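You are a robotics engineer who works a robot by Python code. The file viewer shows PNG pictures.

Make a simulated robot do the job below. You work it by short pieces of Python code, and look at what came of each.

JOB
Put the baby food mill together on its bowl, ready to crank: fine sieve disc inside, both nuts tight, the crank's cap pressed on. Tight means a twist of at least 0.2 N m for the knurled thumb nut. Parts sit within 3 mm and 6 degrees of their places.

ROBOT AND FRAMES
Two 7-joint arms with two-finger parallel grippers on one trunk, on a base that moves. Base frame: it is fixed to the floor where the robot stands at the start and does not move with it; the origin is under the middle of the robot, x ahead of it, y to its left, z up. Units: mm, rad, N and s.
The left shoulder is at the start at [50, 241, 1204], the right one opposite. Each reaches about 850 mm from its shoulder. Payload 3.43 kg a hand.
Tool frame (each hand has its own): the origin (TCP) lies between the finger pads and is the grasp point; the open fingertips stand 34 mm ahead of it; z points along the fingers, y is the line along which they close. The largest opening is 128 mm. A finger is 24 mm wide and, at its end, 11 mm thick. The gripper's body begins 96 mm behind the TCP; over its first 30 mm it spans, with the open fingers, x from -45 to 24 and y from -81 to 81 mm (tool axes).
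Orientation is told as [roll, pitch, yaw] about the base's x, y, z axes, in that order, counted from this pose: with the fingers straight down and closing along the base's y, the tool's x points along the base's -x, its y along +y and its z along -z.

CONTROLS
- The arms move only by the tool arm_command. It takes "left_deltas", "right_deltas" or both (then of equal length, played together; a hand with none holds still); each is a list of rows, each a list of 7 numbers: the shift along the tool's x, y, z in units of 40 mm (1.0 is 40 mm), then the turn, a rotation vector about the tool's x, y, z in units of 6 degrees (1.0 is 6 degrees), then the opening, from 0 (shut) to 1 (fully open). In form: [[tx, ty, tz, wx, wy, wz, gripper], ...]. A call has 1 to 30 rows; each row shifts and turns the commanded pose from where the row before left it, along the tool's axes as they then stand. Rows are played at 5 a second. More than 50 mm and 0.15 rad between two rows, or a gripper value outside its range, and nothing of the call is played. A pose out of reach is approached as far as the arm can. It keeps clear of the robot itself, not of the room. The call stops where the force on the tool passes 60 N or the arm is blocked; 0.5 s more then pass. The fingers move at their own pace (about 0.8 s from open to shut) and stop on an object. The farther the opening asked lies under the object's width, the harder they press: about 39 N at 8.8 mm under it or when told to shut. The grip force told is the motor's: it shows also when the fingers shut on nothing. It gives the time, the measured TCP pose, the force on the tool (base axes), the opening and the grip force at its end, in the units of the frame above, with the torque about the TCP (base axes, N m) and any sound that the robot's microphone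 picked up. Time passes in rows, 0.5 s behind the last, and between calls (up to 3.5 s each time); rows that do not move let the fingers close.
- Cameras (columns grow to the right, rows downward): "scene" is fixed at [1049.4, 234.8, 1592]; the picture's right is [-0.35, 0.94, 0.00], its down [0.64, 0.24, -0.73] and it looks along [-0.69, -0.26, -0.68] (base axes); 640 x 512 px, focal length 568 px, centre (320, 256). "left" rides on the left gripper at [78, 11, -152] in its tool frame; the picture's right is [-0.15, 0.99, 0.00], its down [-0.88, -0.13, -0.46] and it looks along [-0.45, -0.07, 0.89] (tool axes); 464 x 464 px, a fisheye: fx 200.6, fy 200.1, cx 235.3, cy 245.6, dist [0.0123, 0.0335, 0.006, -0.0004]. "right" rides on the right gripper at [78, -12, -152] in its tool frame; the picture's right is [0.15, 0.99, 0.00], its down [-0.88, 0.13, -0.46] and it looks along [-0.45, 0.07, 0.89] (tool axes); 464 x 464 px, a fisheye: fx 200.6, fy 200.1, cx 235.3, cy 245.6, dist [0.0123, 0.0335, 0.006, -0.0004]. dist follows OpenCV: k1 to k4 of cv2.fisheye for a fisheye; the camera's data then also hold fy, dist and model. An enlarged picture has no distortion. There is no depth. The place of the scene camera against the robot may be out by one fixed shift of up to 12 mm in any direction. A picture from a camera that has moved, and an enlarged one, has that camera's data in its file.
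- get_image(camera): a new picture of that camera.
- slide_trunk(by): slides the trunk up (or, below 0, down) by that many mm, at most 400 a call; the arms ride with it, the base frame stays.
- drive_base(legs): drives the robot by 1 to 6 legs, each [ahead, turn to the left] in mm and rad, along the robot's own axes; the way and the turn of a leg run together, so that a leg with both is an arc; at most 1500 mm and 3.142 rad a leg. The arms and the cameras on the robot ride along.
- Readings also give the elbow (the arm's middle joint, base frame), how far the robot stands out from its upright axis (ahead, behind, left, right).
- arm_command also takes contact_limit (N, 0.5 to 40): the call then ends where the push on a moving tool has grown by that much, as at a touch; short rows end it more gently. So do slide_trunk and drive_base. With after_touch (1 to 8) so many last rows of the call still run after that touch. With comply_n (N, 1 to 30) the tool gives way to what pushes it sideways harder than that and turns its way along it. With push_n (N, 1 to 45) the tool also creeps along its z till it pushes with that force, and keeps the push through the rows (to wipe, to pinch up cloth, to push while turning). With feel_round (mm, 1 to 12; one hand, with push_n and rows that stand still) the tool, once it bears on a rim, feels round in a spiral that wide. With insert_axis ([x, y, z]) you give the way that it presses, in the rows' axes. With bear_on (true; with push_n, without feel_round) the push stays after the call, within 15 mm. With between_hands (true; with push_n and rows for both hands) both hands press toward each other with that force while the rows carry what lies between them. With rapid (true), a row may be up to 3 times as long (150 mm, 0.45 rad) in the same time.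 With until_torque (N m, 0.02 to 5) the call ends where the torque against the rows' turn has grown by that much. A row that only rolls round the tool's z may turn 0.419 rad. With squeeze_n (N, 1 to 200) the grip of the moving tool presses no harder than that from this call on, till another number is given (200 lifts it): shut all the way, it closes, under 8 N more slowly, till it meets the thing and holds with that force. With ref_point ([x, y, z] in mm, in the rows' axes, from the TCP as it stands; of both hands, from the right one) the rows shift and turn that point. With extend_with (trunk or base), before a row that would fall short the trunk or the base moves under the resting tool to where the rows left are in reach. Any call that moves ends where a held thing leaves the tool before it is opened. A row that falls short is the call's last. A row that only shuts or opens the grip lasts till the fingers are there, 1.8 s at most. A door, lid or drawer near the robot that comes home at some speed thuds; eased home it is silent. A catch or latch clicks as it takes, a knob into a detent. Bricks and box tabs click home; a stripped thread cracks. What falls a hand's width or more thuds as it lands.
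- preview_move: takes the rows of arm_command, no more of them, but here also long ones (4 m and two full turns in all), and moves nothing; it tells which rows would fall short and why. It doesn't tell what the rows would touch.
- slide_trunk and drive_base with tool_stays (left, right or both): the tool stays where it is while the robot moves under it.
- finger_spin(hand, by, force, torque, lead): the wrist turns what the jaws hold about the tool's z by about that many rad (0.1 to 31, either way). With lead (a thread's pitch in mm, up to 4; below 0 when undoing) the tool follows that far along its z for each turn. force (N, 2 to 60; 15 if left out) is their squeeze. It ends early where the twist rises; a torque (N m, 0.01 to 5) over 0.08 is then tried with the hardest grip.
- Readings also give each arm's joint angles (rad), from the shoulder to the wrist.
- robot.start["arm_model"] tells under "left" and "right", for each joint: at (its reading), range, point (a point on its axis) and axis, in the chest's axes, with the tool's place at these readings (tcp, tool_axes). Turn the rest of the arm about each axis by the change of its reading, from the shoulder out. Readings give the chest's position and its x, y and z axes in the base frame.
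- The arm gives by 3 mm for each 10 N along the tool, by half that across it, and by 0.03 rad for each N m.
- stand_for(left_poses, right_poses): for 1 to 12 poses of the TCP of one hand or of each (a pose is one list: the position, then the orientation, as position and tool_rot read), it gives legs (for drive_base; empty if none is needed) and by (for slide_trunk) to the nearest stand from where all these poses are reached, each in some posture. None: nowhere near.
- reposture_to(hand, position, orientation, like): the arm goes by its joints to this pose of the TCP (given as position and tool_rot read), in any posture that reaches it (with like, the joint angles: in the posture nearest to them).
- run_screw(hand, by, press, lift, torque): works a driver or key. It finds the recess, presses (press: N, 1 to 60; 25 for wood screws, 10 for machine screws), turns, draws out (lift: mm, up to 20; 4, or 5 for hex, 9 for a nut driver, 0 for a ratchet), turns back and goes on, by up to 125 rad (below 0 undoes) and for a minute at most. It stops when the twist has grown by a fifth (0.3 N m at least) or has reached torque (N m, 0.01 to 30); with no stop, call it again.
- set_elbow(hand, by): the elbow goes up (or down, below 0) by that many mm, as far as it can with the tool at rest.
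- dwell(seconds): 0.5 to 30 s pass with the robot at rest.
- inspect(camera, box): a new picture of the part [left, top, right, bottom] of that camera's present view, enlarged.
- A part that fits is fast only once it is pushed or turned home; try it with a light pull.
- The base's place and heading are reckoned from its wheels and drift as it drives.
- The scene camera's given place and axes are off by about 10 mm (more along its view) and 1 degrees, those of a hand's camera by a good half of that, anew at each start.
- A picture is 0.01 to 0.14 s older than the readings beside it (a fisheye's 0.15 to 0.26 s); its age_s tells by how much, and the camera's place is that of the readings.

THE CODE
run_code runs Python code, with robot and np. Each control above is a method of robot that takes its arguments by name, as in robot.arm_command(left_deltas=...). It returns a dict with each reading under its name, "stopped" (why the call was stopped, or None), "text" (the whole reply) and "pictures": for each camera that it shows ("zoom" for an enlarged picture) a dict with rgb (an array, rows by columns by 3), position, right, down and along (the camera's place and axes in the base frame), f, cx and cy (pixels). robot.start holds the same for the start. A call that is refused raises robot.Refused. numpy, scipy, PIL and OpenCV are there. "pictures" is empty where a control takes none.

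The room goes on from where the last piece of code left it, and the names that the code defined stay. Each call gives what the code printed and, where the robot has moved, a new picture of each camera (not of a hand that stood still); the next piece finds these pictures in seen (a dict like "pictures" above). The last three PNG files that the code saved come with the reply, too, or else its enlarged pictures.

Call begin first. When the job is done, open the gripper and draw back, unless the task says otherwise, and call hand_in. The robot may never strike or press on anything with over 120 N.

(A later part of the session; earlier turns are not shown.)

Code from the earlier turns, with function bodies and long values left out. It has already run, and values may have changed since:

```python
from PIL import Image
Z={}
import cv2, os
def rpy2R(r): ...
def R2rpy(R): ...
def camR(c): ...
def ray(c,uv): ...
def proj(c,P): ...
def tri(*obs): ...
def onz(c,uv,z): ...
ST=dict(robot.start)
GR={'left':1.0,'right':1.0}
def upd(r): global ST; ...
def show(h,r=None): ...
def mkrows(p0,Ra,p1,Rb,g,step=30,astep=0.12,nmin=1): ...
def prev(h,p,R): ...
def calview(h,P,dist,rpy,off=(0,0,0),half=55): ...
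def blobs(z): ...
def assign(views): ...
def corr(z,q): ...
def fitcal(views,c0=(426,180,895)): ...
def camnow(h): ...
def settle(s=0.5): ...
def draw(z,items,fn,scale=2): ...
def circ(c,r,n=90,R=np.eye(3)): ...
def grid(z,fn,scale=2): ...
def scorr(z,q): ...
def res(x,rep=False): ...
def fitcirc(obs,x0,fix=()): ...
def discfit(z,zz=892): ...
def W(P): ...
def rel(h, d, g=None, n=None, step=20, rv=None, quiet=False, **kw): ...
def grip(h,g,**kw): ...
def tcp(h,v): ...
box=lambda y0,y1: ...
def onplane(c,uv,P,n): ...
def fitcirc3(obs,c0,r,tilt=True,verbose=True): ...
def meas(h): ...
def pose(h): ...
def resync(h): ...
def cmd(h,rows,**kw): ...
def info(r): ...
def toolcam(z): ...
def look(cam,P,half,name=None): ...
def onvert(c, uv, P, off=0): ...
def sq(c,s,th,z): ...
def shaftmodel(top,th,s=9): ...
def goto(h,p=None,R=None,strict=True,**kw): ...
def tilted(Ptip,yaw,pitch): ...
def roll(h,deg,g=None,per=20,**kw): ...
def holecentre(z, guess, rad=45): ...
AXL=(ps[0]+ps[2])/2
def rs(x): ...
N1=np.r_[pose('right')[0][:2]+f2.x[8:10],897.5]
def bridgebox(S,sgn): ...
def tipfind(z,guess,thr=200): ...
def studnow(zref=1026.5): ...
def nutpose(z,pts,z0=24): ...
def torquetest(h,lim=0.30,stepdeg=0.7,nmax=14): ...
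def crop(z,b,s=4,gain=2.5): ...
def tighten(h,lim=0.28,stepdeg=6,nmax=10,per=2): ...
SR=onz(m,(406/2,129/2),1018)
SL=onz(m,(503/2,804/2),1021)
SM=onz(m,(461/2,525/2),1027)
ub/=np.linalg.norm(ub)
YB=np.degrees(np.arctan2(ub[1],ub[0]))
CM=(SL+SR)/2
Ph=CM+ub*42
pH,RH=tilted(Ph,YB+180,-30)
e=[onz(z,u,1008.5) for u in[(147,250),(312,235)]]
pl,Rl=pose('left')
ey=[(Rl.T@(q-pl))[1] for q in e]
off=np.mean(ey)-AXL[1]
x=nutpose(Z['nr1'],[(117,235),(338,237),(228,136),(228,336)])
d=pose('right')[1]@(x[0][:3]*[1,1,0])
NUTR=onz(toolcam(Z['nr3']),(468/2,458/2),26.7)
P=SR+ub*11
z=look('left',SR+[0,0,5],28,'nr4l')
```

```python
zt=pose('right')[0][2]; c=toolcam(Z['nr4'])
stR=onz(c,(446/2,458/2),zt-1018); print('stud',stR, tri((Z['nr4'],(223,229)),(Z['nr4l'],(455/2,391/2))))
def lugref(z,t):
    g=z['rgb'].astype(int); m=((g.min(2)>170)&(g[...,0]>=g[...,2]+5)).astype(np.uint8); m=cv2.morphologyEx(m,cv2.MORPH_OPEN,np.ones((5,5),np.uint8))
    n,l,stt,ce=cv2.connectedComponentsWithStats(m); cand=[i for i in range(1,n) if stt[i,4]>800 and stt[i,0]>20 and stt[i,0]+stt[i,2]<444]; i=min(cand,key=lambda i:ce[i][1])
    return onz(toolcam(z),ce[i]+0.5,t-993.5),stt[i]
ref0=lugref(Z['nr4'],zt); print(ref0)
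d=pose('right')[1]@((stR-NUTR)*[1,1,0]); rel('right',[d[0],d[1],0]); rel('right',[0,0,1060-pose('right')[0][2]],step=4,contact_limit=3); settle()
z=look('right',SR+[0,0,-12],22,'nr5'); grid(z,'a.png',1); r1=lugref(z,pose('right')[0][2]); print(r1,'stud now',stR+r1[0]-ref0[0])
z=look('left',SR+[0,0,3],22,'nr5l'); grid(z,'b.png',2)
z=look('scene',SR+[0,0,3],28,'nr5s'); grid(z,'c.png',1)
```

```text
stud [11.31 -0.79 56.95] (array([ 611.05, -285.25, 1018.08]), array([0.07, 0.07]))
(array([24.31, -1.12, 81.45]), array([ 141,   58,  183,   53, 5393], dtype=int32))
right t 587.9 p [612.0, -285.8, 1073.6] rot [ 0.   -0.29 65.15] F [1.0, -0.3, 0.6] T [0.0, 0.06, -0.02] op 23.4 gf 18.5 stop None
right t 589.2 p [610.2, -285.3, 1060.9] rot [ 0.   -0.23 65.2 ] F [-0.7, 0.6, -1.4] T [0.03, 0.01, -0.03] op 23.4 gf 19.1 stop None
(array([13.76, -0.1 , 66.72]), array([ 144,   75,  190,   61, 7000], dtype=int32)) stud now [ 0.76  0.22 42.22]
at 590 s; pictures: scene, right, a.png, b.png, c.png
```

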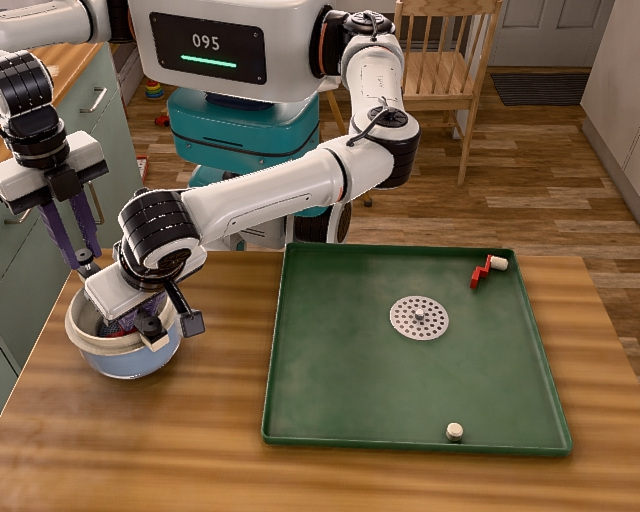

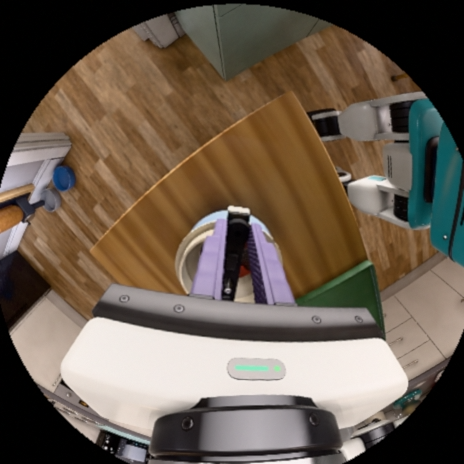

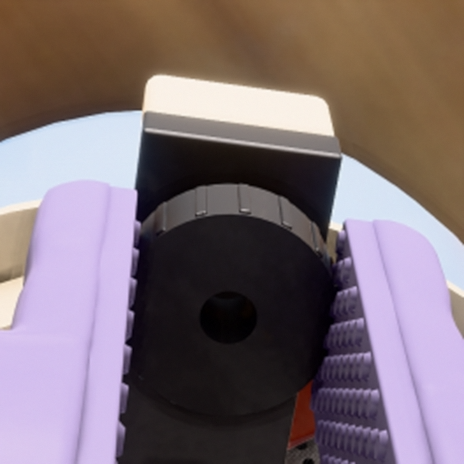

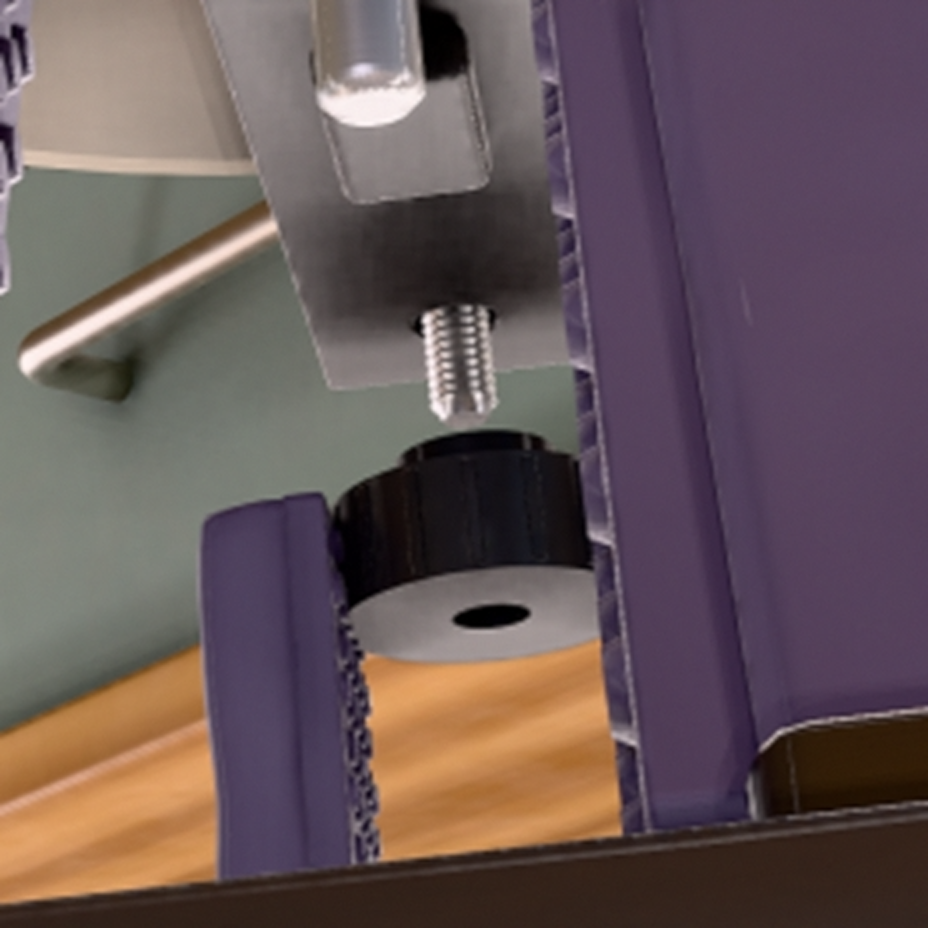

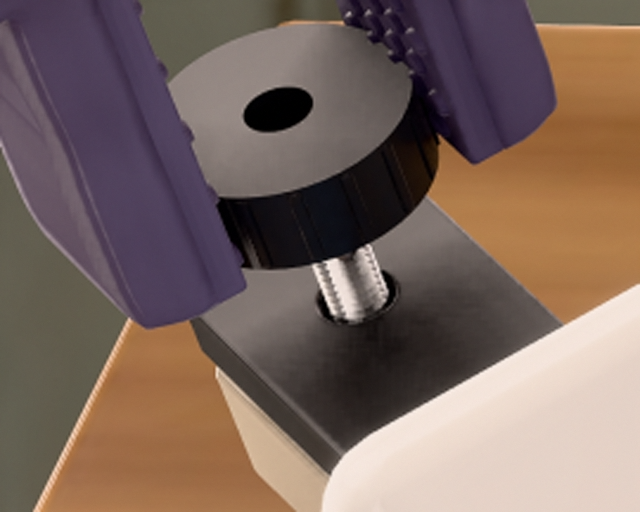

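```python
d=pose('right')[1]@np.array([0.4,0.4,0]); rel('right',[d[0],d[1],-1.5]); 
r=rel('right',[0,0,-8],step=0.5,contact_limit=2.5); settle(1); show('right'); show('left')
z=look('right',SR+[0,0,-12],22,'nr6'); r1=lugref(z,pose('right')[0][2]); print('stud now',stR+r1[0]-ref0[0])
z=look('left',SR+[0,0,3],22,'nr6l'); grid(z,'b.png',2)
z=look('scene',SR+[0,0,3],28,'nr6s'); grid(z,'c.png',1)
```

```text
right t 590.2 p [610.1, -286.4, 1057.5] rot [ 0.   -0.23 65.2 ] F [1.0, -0.1, 0.1] T [0.01, 0.03, 0.0] op 23.4 gf 19.2 stop None
right t 592.7 p [610.5, -286.2, 1056.0] rot [ 0.   -0.23 65.2 ] F [0.1, 0.9, 0.5] T [0.02, -0.02, -0.01] op 23.4 gf 19.6 stop stopped in row 10 (right hand): the force on the tool changed by as much as was asked; the commanded pose now lies on the row's line, as far along as the tool got
right t 593.7 p [610.5, -286.2, 1056.1] rot [ 0.   -0.23 65.2 ] F [0.4, 0.1, 0.0] T [0.02, 0.03, 0.0] op 23.4 gf 19.0 stop None
left t 593.7 p [669.7, -154.6, 1034.4] rot [  -0.17  -29.97 -114.53] F [1.5, -0.7, -0.4] T [-0.06, 0.08, -0.02] op 25.0 gf 21.7 stop None
Traceback (most recent call last):
  File "code93", line 4, in <module>
    z=look('right',SR+[0,0,-12],22,'nr6'); r1=lugref(z,pose('right')[0][2]); print('stud now',stR+r1[0]-ref0[0])
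                                              ~~~~~~^^^^^^^^^^^^^^^^^^^^^^^
  File "code92", line 6, in lugref
    n,l,stt,ce=cv2.connectedComponentsWithStats(m); cand=[i for i in range(1,n) if stt[i,4]>800 and stt[i,0]>20 and stt[i,0]+stt[i,2]<444]; i=min(cand,key=lambda i:ce[i][1])
                                                                                                                                              ~~~^^^^^^^^^^^^^^^^^^^^^^^^^^^^
ValueError: min() iterable argument is empty
at 594 s; pictures: scene, right, 647_zoom.png
```

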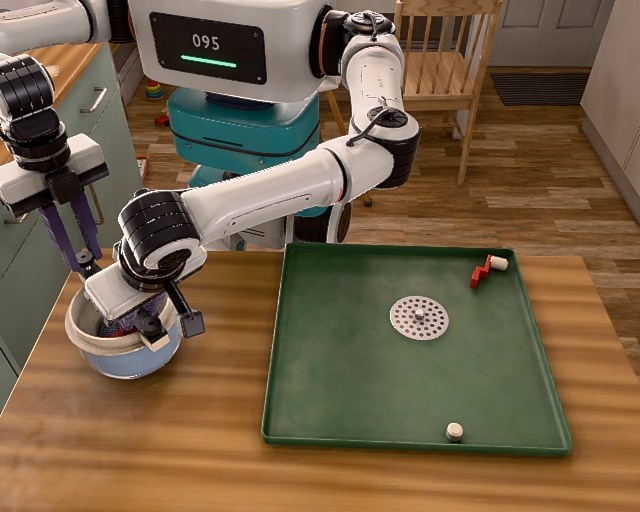

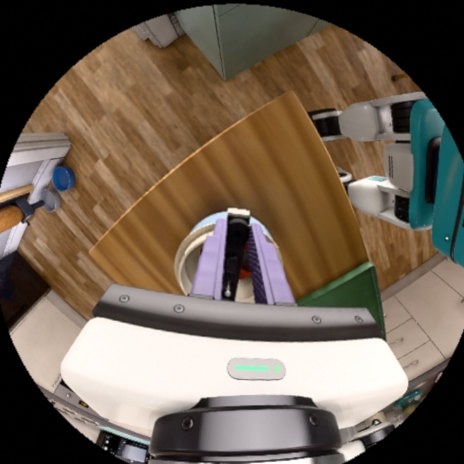

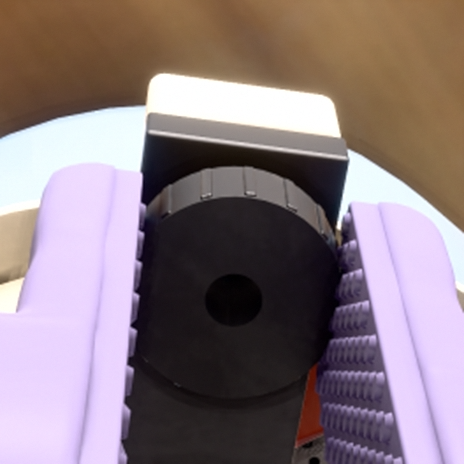

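```python
r=roll('right',-120,per=16); show('right'); print(ST['right_joint angles'])
r=roll('right',260,per=12,push_n=4,until_torque=0.12); show('right'); info(r); show('left'); print(ST['right_joint angles'])
settle(1); show('right')
grip('right',0.28); roll('right',-140); settle(); show('right')
z=look('right',tcp('right',[0,0,26]),22,'nr7'); Image.fromarray(crop(z,(0,0,464,464),1,1.8)).save('a.png')
z=look('left',SR+[0,0,3],22,'nr7l'); grid(z,'b.png',2)
z=look('scene',SR+[0,0,3],28,'nr7s'); grid(z,'c.png',1)
```

```text
right t 595.7 p [610.1, -285.9, 1056.2] rot [   0.11    0.11 -174.64] F [0.8, 0.3, 0.2] T [-0.02, 0.01, 0.0] op 23.4 gf 19.6 stop None
[1.665, 0.265, -1.419, 1.403, 1.63, -1.759, -2.087]
right t 600.6 p [611.5, -286.5, 1049.7] rot [  0.11  -0.06 -75.11] F [-0.7, -0.2, 3.2] T [0.01, 0.03, 0.03] op 23.4 gf 18.2 stop None
["right joints allow a turn about the tool's z of: [0.524, -5.411]"]
left t 600.6 p [670.5, -156.2, 1034.3] rot [  -0.11  -30.25 -114.53] F [0.5, -0.5, 0.1] T [-0.11, 0.04, 0.0] op 25.0 gf 21.9 stop None
[1.581, 0.255, -1.318, 1.407, 1.538, -1.824, 2.459]
right t 601.6 p [611.5, -286.6, 1049.7] rot [  0.11   0.06 -75.23] F [-0.7, 0.1, 3.5] T [0.01, 0.07, 0.04] op 23.4 gf 18.6 stop None
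right t 602.6 p [610.5, -285.9, 1048.1] rot [  0.    -0.11 -74.94] F [0.0, -0.8, 0.2] T [0.0, 0.0, 0.0] op 35.6 gf 0.1 stop None
right t 605.0 p [610.6, -286.5, 1047.8] rot [ 0.34  0.11 64.97] F [0.9, -0.6, 1.3] T [0.01, -0.02, -0.04] op 35.6 gf 0.0 stop None
at 605 s; pictures: scene, right, a.png, b.png, c.png
```

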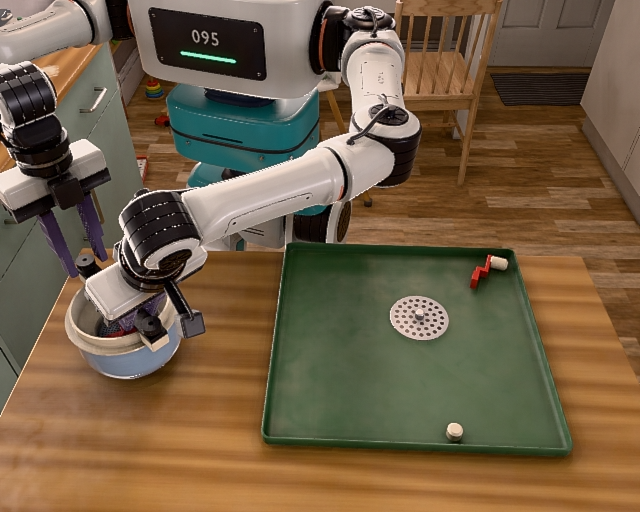

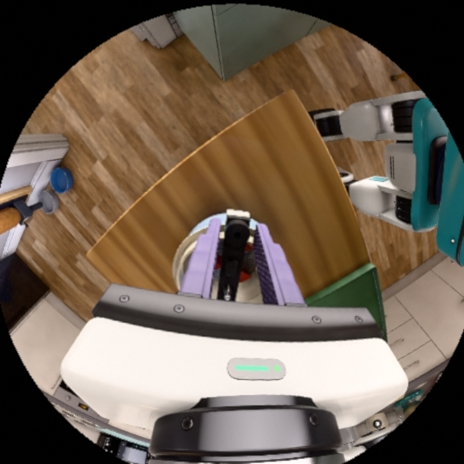

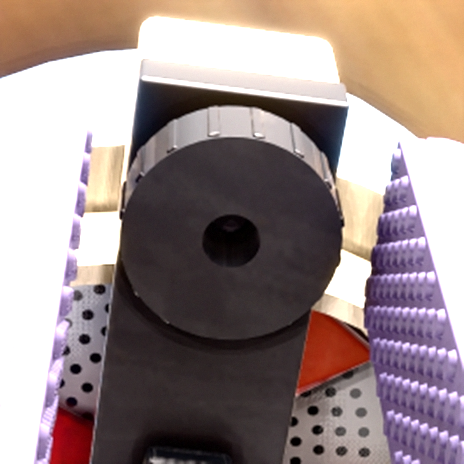

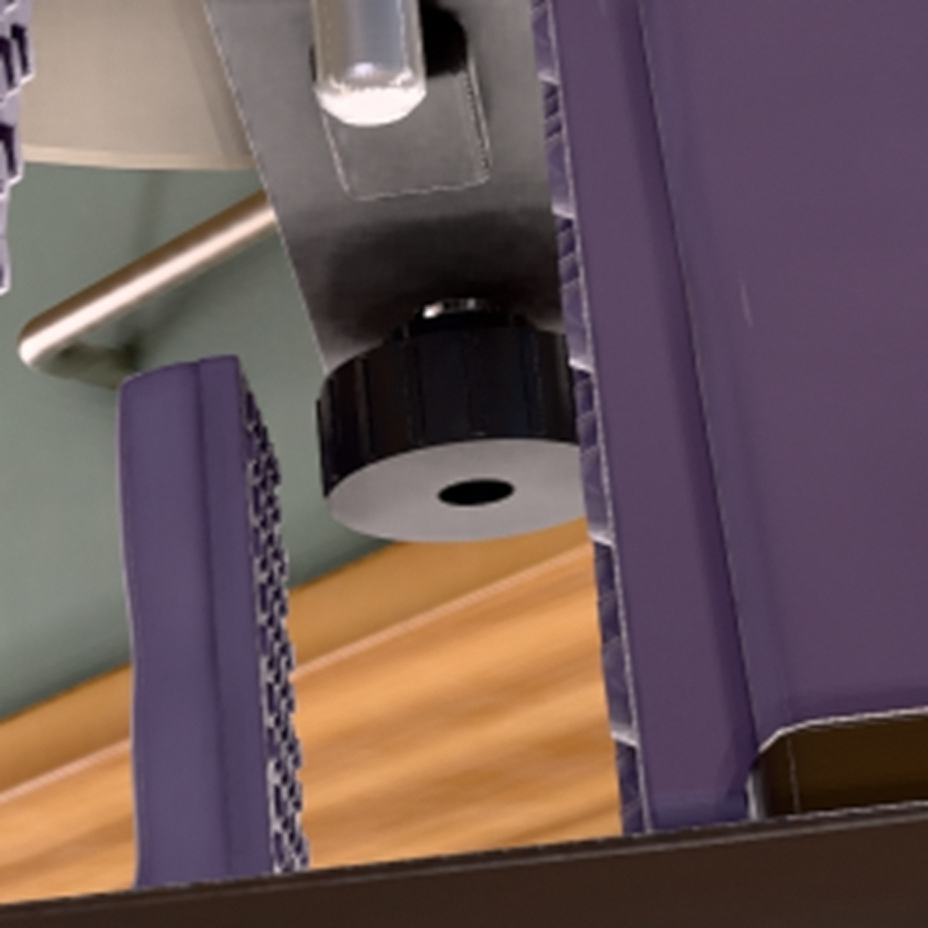

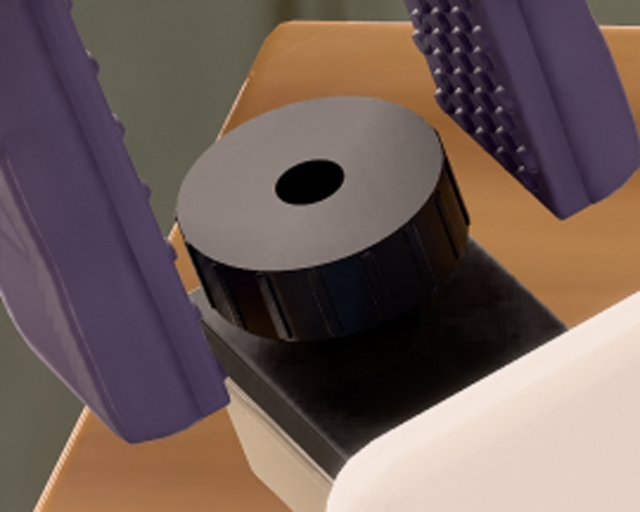

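```python
x=nutpose(Z['nr7'],[(120,238),(342,240),(231,138),(231,339)]); print(x,pose('right')[0])
d=pose('right')[1]@(x[0][:3]*[1,1,0]); rel('right',[d[0],d[1],1.5]); settle()
r=upd(robot.finger_spin(hand='right',by=13,force=15,torque=0.32,lead=1.0)); resync('right'); info(r); show('right'); show('left'); print(ST['right_joint angles'])
GR['right']=0.29
yaw=np.degrees(ST['right_tool_rot'][2]); rel('right',[0,0,1]); 
if abs(yaw-65)>3: roll('right',yaw-65)
settle(); show('right')
z=look('right',tcp('right',[0,0,26]),22,'nr8'); Image.fromarray(crop(z,(0,0,464,464),1,1.8)).save('a.png')
z=look('left',SR+[0,0,3],22,'nr8l')
Image.fromarray(np.hstack([crop(Z[k],(140,120,320,290),3.5,1.8) for k in('nr7l','nr8l')])).save('b.png')
```

```text
(array([-0.84, -0.2 , 25.39, 13.05]), 0.04) [ 610.7  -286.17 1049.12]
right t 605.6 p [611.6, -285.5, 1050.2] rot [ 0.34  0.11 64.97] F [-0.4, 1.0, -1.0] T [-0.02, 0.0, -0.03] op 35.6 gf 0.0 stop None
['fingers rolled: 13.003', 'strokes: 6']
right t 654.7 p [610.7, -285.6, 1046.7] rot [ 0.52 -0.29 39.59] F [0.6, 0.3, -0.5] T [0.02, -0.01, -0.03] op 38.5 gf 0.0 stop None
left t 654.7 p [670.6, -156.2, 1034.3] rot [  -0.29  -30.31 -114.59] F [-0.7, 0.6, 0.0] T [-0.16, 0.09, 0.01] op 25.0 gf 21.7 stop None
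[1.374, 0.19, -1.052, 1.419, 1.288, -1.998, 0.419]
right t 656.0 p [610.9, -286.9, 1048.0] rot [ 0.52 -0.23 39.71] F [-0.4, 0.3, 0.6] T [-0.03, 0.01, -0.04] op 37.3 gf 0.1 stop None
right t 657.4 p [610.8, -286.6, 1048.1] rot [ 0.17  0.17 64.92] F [0.2, -0.5, -0.3] T [0.02, 0.01, -0.03] op 37.3 gf 0.1 stop None
at 657 s; pictures: scene, a.png, b.png
```

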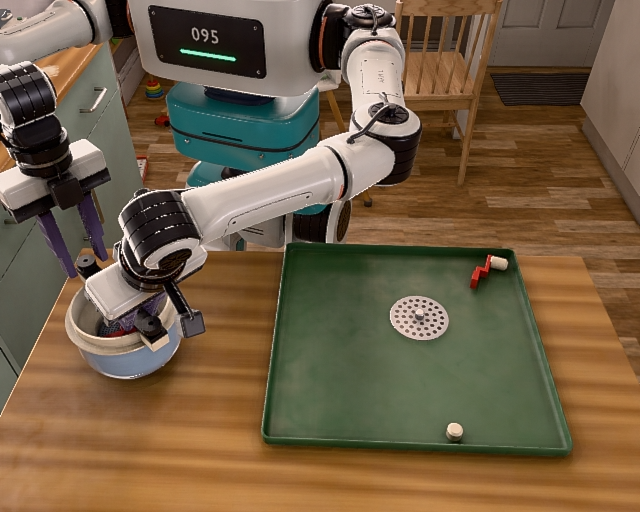

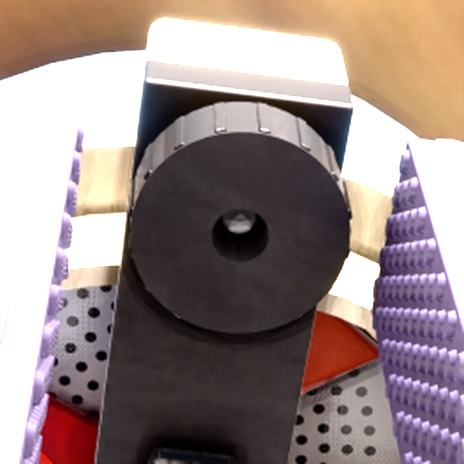

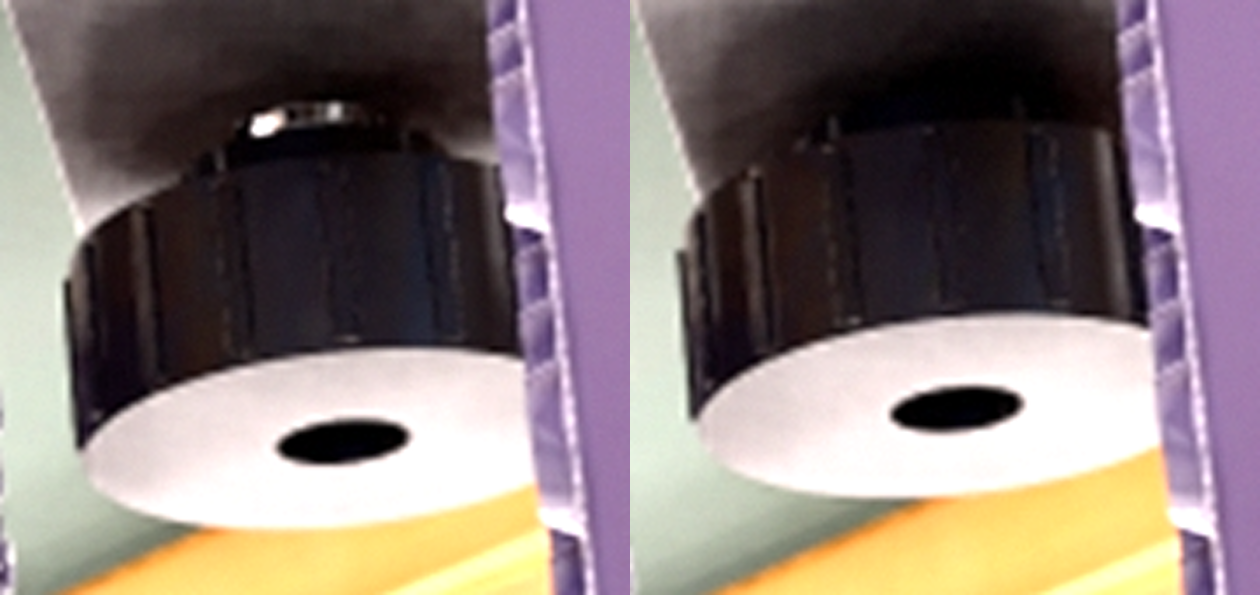

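```python
r=upd(robot.set_elbow(hand='right',by=60)); resync('right'); print(ST['right_joint angles'],ST['right_elbow']); settle(); show('right'); show('left')
z=look('right',tcp('right',[0,0,26]),22,'nr9'); Image.fromarray(crop(z,(0,0,464,464),1,1.8)).save('a.png')
```

```text
[1.799, 0.274, -1.663, 1.41, 1.796, -1.58, -0.01] [462.5, -549.2, 1280.2]
right t 659.0 p [610.8, -286.6, 1048.0] rot [ 0.17  0.06 64.92] F [0.1, 0.5, 0.4] T [0.02, 0.02, 0.0] op 37.3 gf 0.0 stop None
left t 659.0 p [671.0, -155.3, 1034.2] rot [  -0.11  -29.85 -114.59] F [0.9, 0.8, 0.1] T [0.0, -0.05, 0.02] op 25.0 gf 22.3 stop None
at 659 s; pictures: scene, a.png
```

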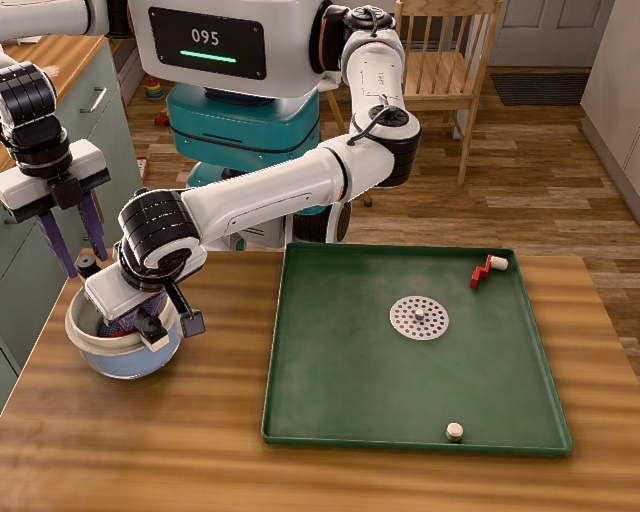

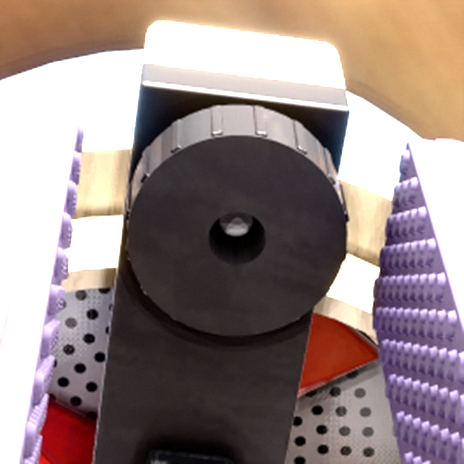

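```python
x=nutpose(Z['nr9'],[(127,235),(347,237),(237,135),(237,335)]); print(x,pose('right')[0])
d=pose('right')[1]@(x[0][:3]*[1,1,0])
if np.linalg.norm(d)>0.6: rel('right',[d[0],d[1],0]); settle()
r=upd(robot.finger_spin(hand='right',by=14,force=15,torque=0.32,lead=1.0)); resync('right'); info(r); show('right'); show('left'); print(ST['right_joint angles'])
GR['right']=0.29
z=look('right',tcp('right',[0,0,26]),22,'nr10'); Image.fromarray(crop(z,(0,0,464,464),1,1.8)).save('a.png')
z=look('scene',SR+[0,0,3],28,'nr10s'); grid(z,'c.png',1)
```

```text
(array([-1.  ,  0.58, 26.97, 13.05]), 0.02) [ 610.8 -286.5 1048. ]
right t 659.3 p [610.6, -285.0, 1049.0] rot [ 0.17  0.17 64.92] F [0.4, 0.4, -0.3] T [-0.01, -0.02, 0.02] op 37.3 gf 0.0 stop None
['fingers rolled: 9.303', 'strokes: 7', 'stopped: the twist at the wrist rose to the torque asked for']
right t 714.9 p [610.0, -286.5, 1047.5] rot [0.4  0.   3.32] F [-0.2, -0.3, 0.1] T [0.0, 0.01, -0.02] op 39.2 gf 0.1 stop the twist at the wrist rose to the torque asked for
left t 714.9 p [670.7, -155.4, 1034.0] rot [  -0.11  -29.97 -114.59] F [0.4, 1.0, -0.1] T [-0.03, 0.0, -0.04] op 25.0 gf 21.5 stop the twist at the wrist rose to the torque asked for
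[1.454, 0.229, -1.168, 1.422, 1.398, -1.916, 1.079]
at 715 s; pictures: scene, right, a.png, c.png
```

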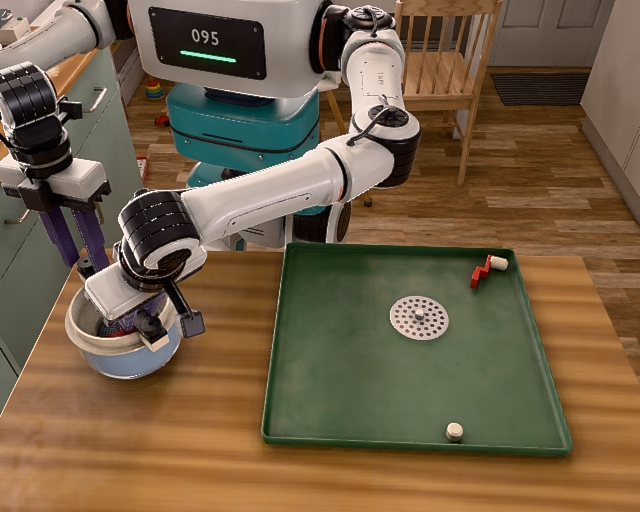

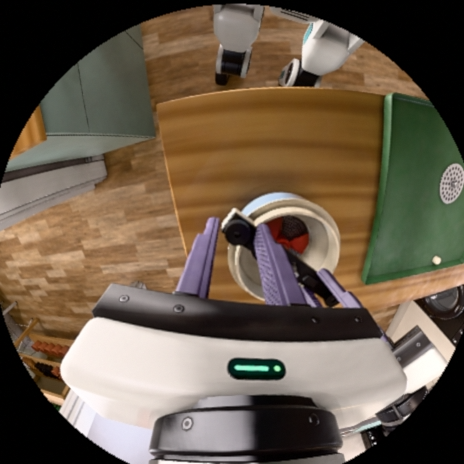

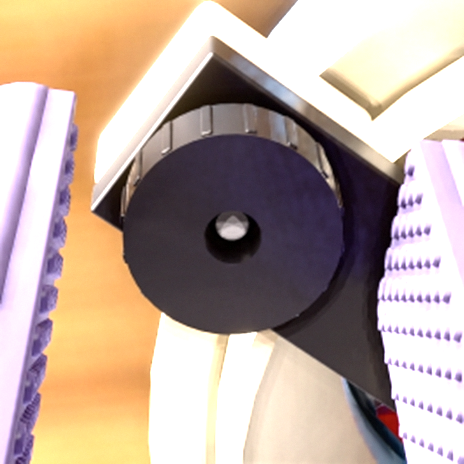

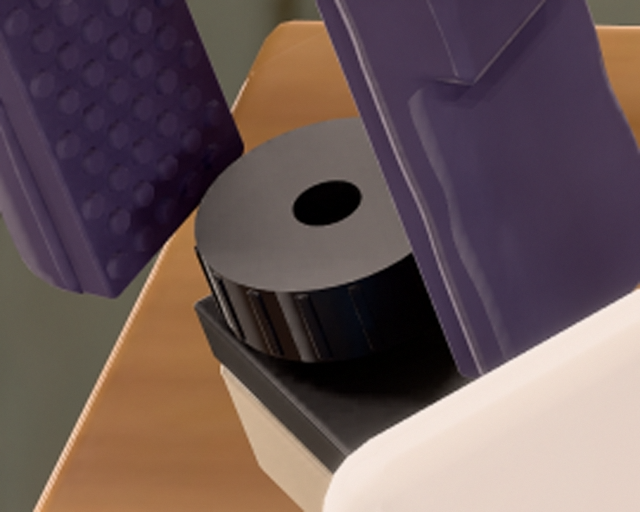

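```python
grip('right',0.0,squeeze_n=39); settle()
tighten('right',nmax=7)
grip('right',0.29); settle(); show('left')
z=look('right',tcp('right',[0,0,26]),22,'nr11')
Image.fromarray(np.hstack([crop(Z[k],(80,60,400,360),2,2.0) for k in('nr10','nr11')])).save('a.png')
```

```text
right t 715.9 p [610.2, -286.5, 1047.4] rot [0.4  0.11 3.32] F [0.2, 0.5, -0.2] T [-0.03, 0.0, -0.03] op 23.2 gf 38.8 stop None
0 -2.5 1046.9 F [0.7, 0.6, -0.6] T end 0.14 rest [0.02, 0.0, 0.08] None []
1 -8.6 1046.9 F [0.8, 1.3, 0.2] T end 0.3 rest [0.06, 0.04, 0.09] None []
2 -14.4 1046.9 F [-0.6, -1.1, 0.1] T end 0.18 rest [0.03, -0.02, 0.11] None []
3 -20.6 1047.3 F [-0.3, -0.2, 0.2] T end 0.21 rest [-0.05, -0.02, 0.07] None []
4 -26.8 1047.8 F [0.3, -1.6, -0.8] T end 0.22 rest [-0.03, 0.0, 0.12] None []
5 -32.4 1047.6 F [-0.2, 0.7, 0.7] T end 0.26 rest [-0.04, -0.01, 0.08] None []
6 -38.7 1045.7 F [-0.7, 0.6, -0.2] T end 0.29 rest [-0.03, 0.0, 0.12] None []
right t 733.9 p [609.4, -285.2, 1045.7] rot [  0.17   0.29 -38.73] F [0.1, -0.2, 0.1] T [-0.03, 0.01, -0.01] op 36.9 gf 0.0 stop None
left t 734.4 p [669.7, -154.9, 1033.8] rot [  -0.06  -29.97 -114.53] F [-0.7, -0.1, -0.4] T [0.01, -0.02, 0.02] op 25.0 gf 22.0 stop None
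at 734 s; pictures: scene, right, a.png
```

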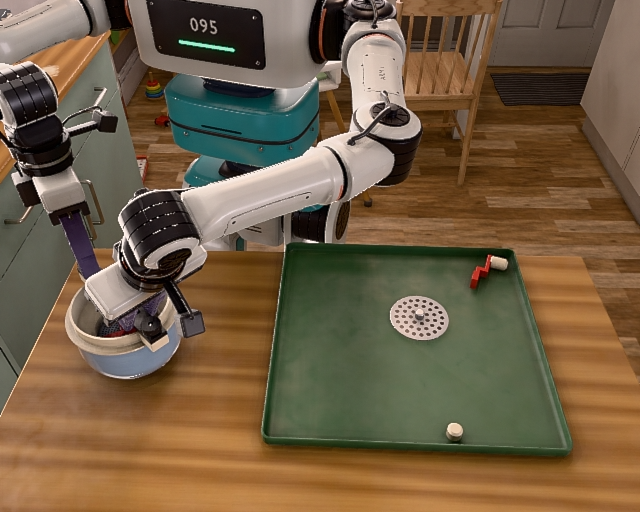

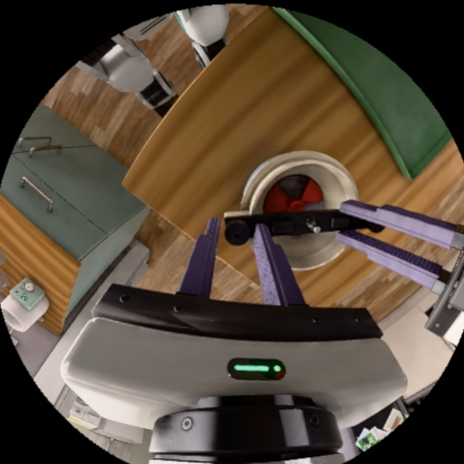

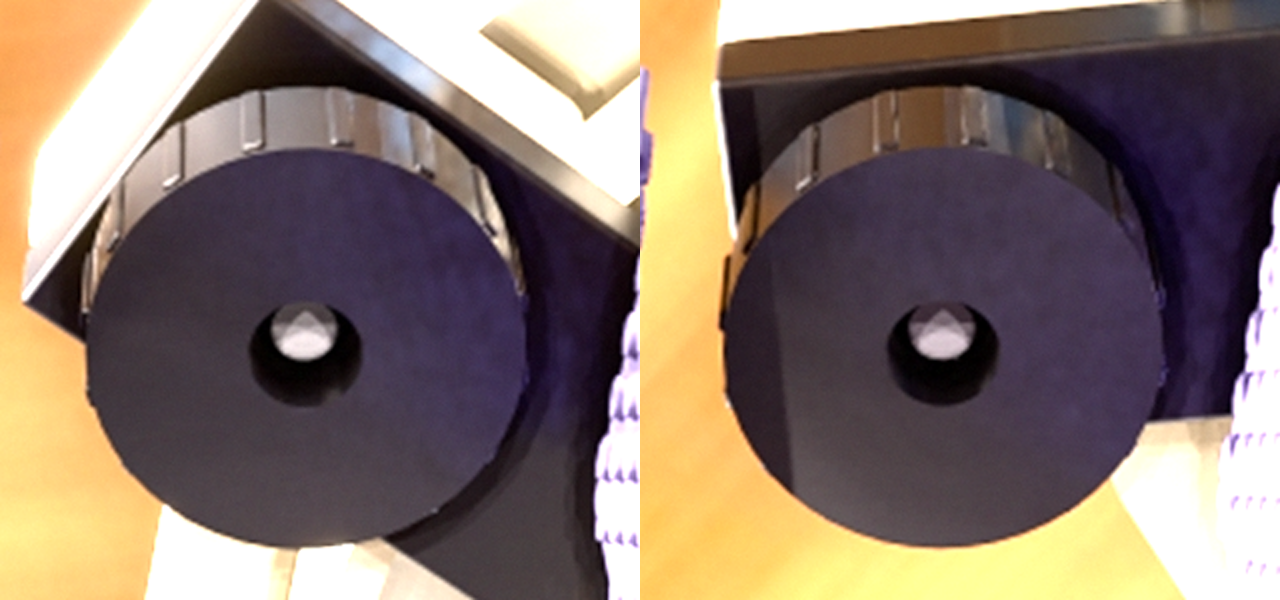

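```python
rel('right',[0,0,1.5]); roll('right',-70); 
grip('right',0.0,squeeze_n=39); settle()
tighten('right',nmax=4)
grip('right',0.29); settle(); show('left'); print(ST['trunk travel left (down, up)'])
z=look('left',SR+[0,0,3],22,'nr12l'); grid(z,'b.png',2)
```

```text
right t 734.9 p [610.0, -285.9, 1047.2] rot [  0.17   0.29 -38.73] F [0.1, 0.5, 0.6] T [-0.03, -0.04, 0.0] op 36.9 gf 0.1 stop None
right t 737.1 p [609.3, -286.4, 1048.0] rot [ 0.52 -0.29 31.34] F [0.2, -1.1, 1.2] T [0.01, 0.0, 0.03] op 24.7 gf 39.4 stop None
0 25.4 1047.6 F [-1.5, -1.1, -0.2] T end 0.26 rest [0.04, -0.05, 0.15] None []
1 20.1 1048.1 F [-2.7, -1.1, 0.2] T end 0.38 rest [-0.01, 0.04, 0.31] None []
right t 742.9 p [609.6, -285.2, 1048.7] rot [ 0.4  -0.06 19.31] F [-0.3, 0.2, -0.3] T [0.02, -0.01, 0.01] op 36.6 gf 0.1 stop None
left t 743.4 p [669.6, -154.9, 1033.8] rot [  -0.06  -29.91 -114.65] F [0.5, -0.7, -0.4] T [-0.04, 0.02, 0.01] op 25.1 gf 22.1 stop None
[-399.0, 2.0]
at 743 s; pictures: scene, right, b.png
```

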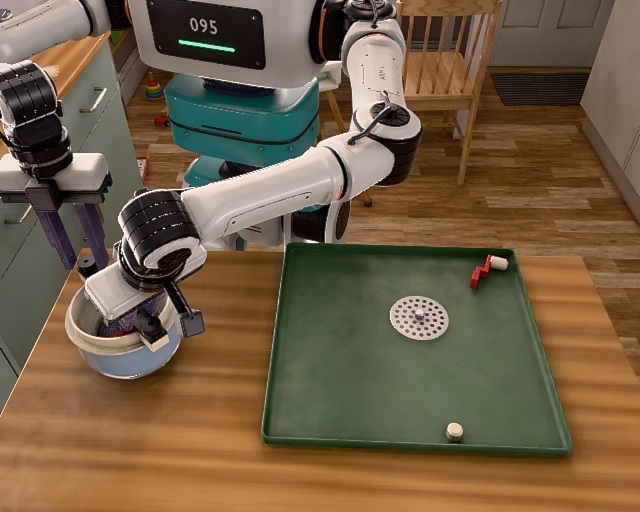

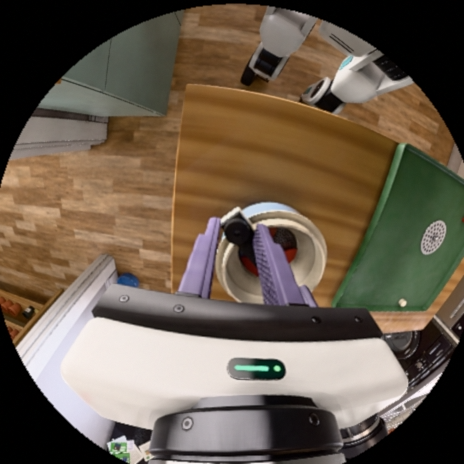

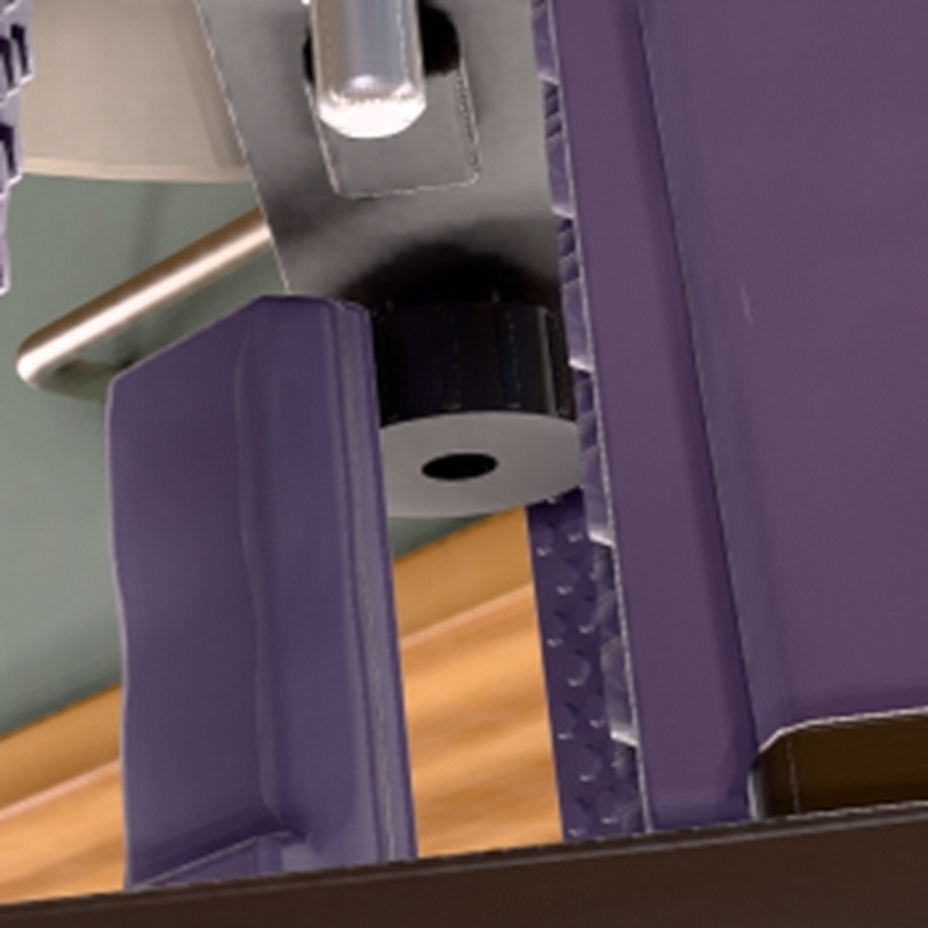

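```python
def holdtest(h,lim=0.27,stepdeg=1.5,nmax=10,dw=2.0):
    for i in range(nmax):
        r0=roll(h,stepdeg,per=1.5); r=settle(1.0); r2=settle(dw); t=r2[h+'_torque'][2]
        print(i,round(np.degrees(r[h+'_tool_rot'][2]),1),'op',r[h+'_opening'],'F',r2[h+'_wrist_force'],'T end',r0[h+'_torque'][2],'1s',r[h+'_torque'][2],'later',t,[l for l in r0['text'].split('\n') if 'sound' in l or 'hear' in l])
        if t>=lim or r0[h+'_torque'][2]>0.48: break
za_=look('right',tcp('right',[0,0,26]),22,'nr13')
grip('right',0.0,squeeze_n=39); settle()
holdtest('right')
grip('right',0.29); settle()
zb_=look('right',tcp('right',[0,0,26]),22,'nr14')
Image.fromarray(np.hstack([crop(Z[k],(80,60,400,360),2,2.0) for k in('nr13','nr14')])).save('a.png')
```

```text
right t 744.4 p [609.5, -285.5, 1048.5] rot [ 0.23  0.06 19.31] F [0.2, -0.9, -0.9] T [-0.04, -0.03, -0.04] op 24.4 gf 38.4 stop None
0 18.5 op 24.4 F [-1.5, -0.1, -0.1] T end 0.42 1s 0.38 later 0.36 []
right t 749.2 p [609.2, -284.8, 1048.8] rot [ 0.23  0.06 17.7 ] F [-0.4, 0.7, -0.1] T [0.03, 0.01, 0.01] op 36.8 gf 0.0 stop None
at 750 s; pictures: scene, a.png
```

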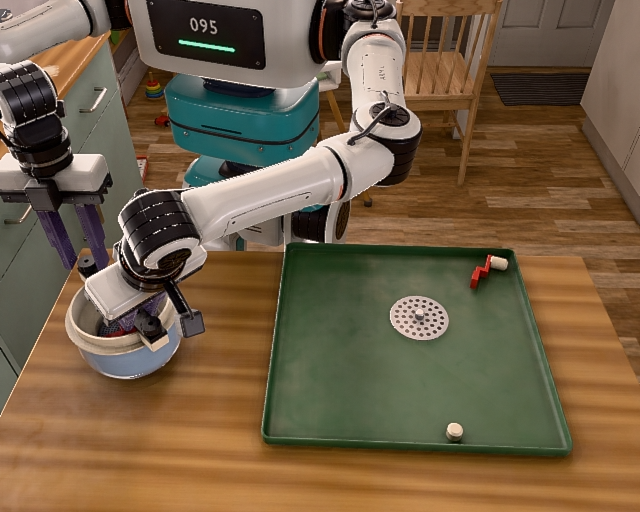

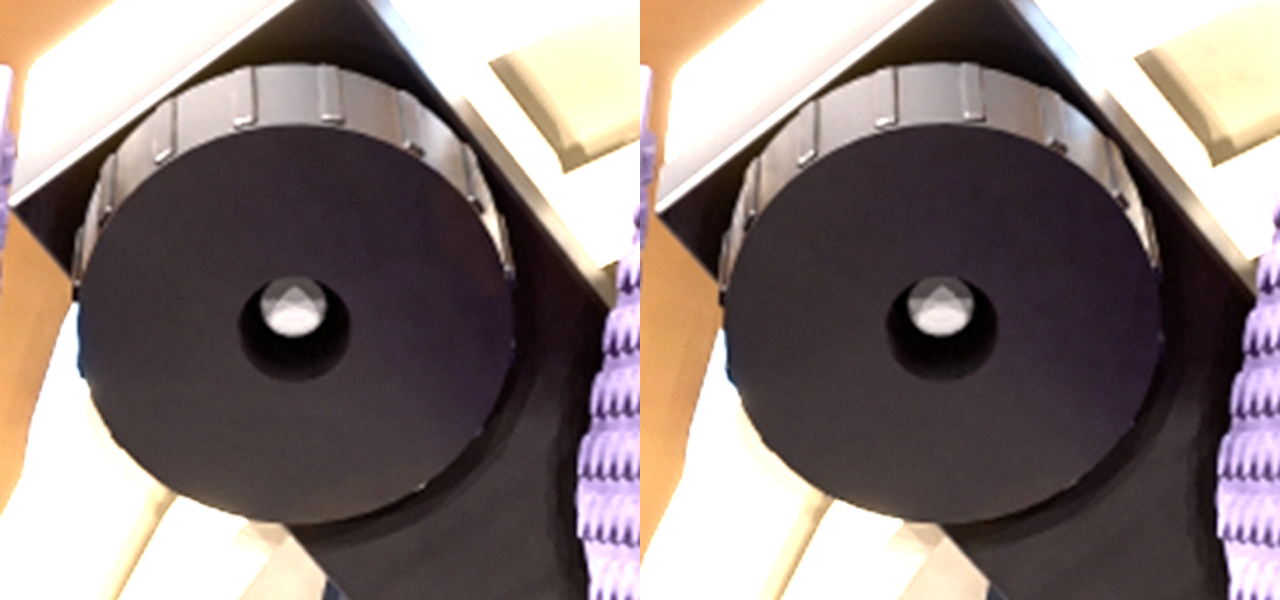

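```python
rel('right',[0,0,60],step=12)
grip('left',0.24); grip('left',0.3)
p,R=pose('left'); goto('left',p-R[:,2]*70,R,step=15)
goto('left',[690,-90,1110],[0,0,YB+180]); roll('left',90); roll('left',85)
Ph=CM-ub*42; Ph[2]=1003.5
pH,RH=tilted(Ph,YB,-30)
goto('right',pH-RH[:,2]*55,RH,step=15,g=0.3); settle()
z=look('right',Ph,50,'h5'); draw(z,[SR+[0,0,3],SM,bridgebox(SR,-1)],'a.png',2); print(ST['right_joint angles'],ST['left_joint angles'])
```

```text
right t 751.1 p [607.6, -286.1, 1107.5] rot [ 0.23  0.06 17.7 ] F [0.5, 0.0, -0.1] T [0.02, -0.02, -0.03] op 36.8 gf 0.1 stop None
left t 752.2 p [669.8, -154.9, 1034.0] rot [  -0.11  -29.85 -114.65] F [0.4, 0.0, 0.0] T [0.03, -0.01, 0.0] op 33.2 gf 0.0 stop None
left t 752.8 p [669.8, -154.9, 1034.0] rot [  -0.11  -29.85 -114.65] F [0.0, 1.1, 0.8] T [-0.03, -0.03, -0.02] op 38.1 gf 0.1 stop None
left t 754.3 p [685.9, -122.9, 1094.9] rot [   0.    -29.97 -114.65] F [-0.9, -0.6, 0.0] T [-0.01, -0.03, 0.01] op 38.1 gf 0.1 stop None
left t 755.6 p [690.2, -91.6, 1109.2] rot [   0.     -0.23 -114.59] F [-1.0, 0.5, 0.0] T [0.04, -0.03, 0.03] op 38.1 gf 0.0 stop None
right t 760.9 p [609.4, -287.1, 1082.3] rot [  0.   -30.31  64.86] F [-0.3, -0.4, -0.5] T [0.03, -0.02, 0.03] op 38.6 gf 0.1 stop None
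[1.506, 0.632, -1.243, 1.813, 1.569, -1.339, 0.042] [1.766, 0.354, -1.445, 1.056, -1.499, 1.831, -1.187]
at 761 s; pictures: scene, right, left, a.png
```

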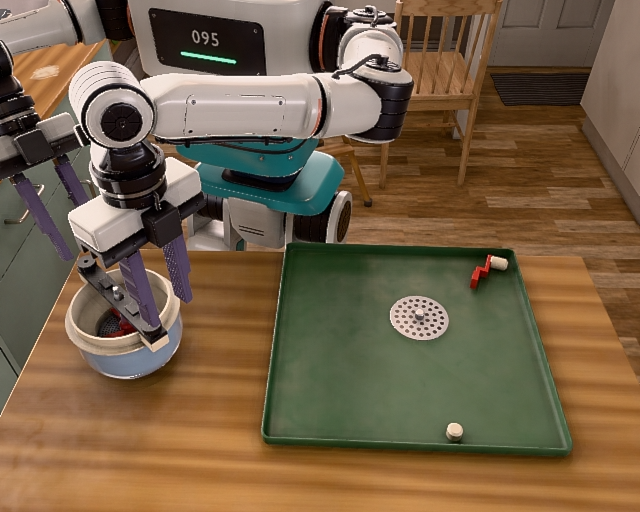

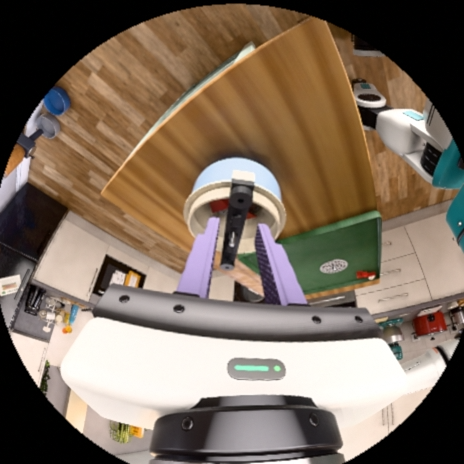

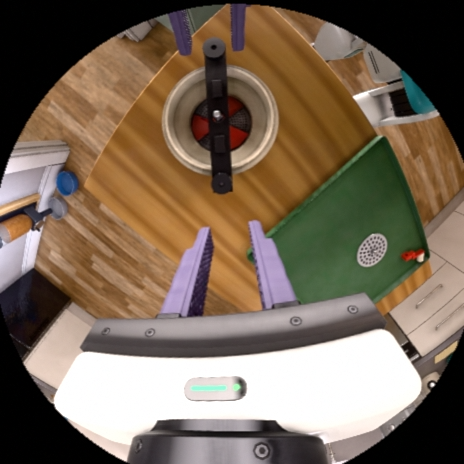

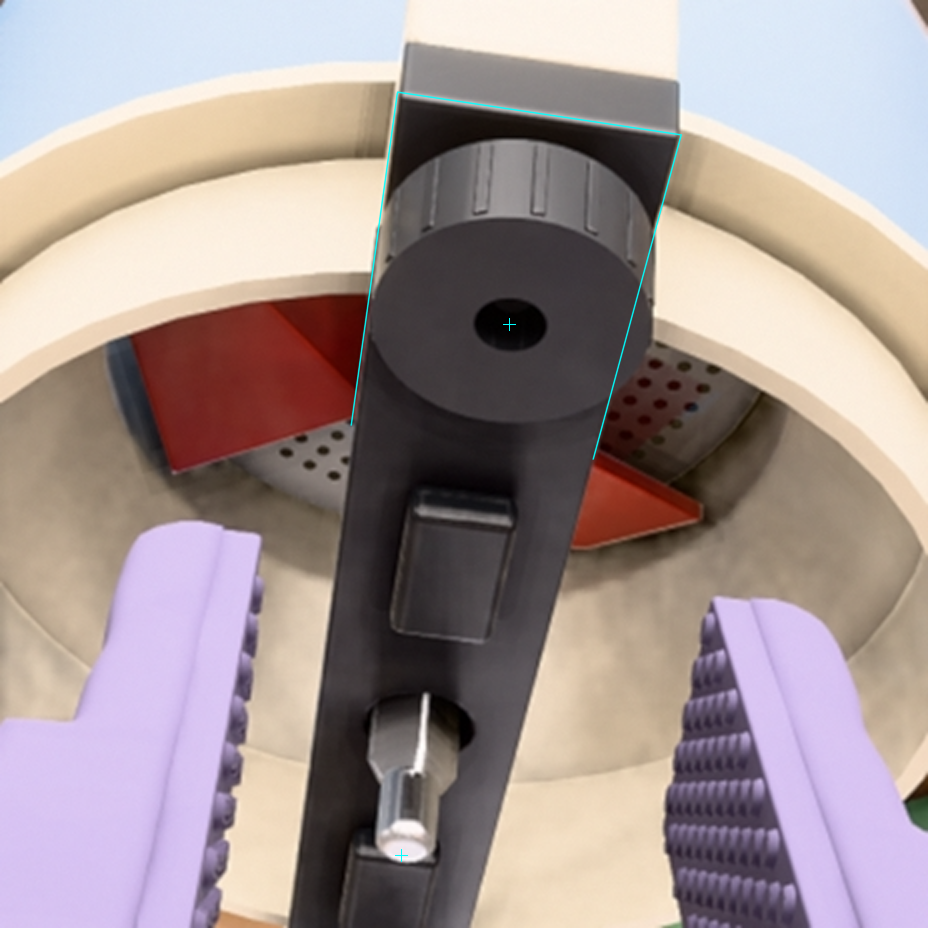

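```python
goto('right',pH,RH,step=5,g=0.28,contact_limit=3); settle()
grip('right',0.23); grip('right',0.0,squeeze_n=25); settle(); show('right')
goto('left',[SL[0],SL[1],1085],[0,0,90],g=0.3); goto('left',[SL[0],SL[1],1047],[0,0,90],step=4,contact_limit=3); settle()
z=look('left',tcp('left',[0,0,26]),22,'nl20'); Image.fromarray(crop(z,(0,0,464,464),1,2)).save('a.png')
```

```text
right t 764.2 p [621.5, -261.5, 1032.8] rot [  0.17 -30.14  64.86] F [0.3, -0.5, 0.6] T [-0.02, 0.02, 0.03] op 36.3 gf 0.0 stop None
right t 765.9 p [621.3, -261.6, 1033.0] rot [  0.11 -30.14  64.86] F [-0.3, -0.1, -0.5] T [0.0, 0.01, -0.01] op 29.3 gf 0.2 stop None
right t 767.1 p [621.4, -261.6, 1032.9] rot [  0.17 -30.14  64.86] F [0.6, -0.1, 1.0] T [-0.01, 0.01, -0.02] op 25.1 gf 22.0 stop None
right t 767.6 p [621.4, -261.6, 1032.9] rot [  0.17 -30.14  64.86] F [0.2, 0.4, -0.7] T [-0.01, 0.02, -0.01] op 25.1 gf 21.8 stop None
left t 768.7 p [683.0, -133.1, 1083.2] rot [ 0.29 -0.17 90.13] F [0.2, -0.7, -0.4] T [-0.01, 0.02, -0.02] op 38.1 gf 0.0 stop None
left t 771.2 p [680.9, -132.6, 1047.0] rot [ 0.23 -0.06 90.01] F [0.5, 0.3, 0.0] T [-0.02, 0.01, 0.0] op 38.1 gf 0.1 stop None
at 772 s; pictures: scene, right, left, a.png
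```

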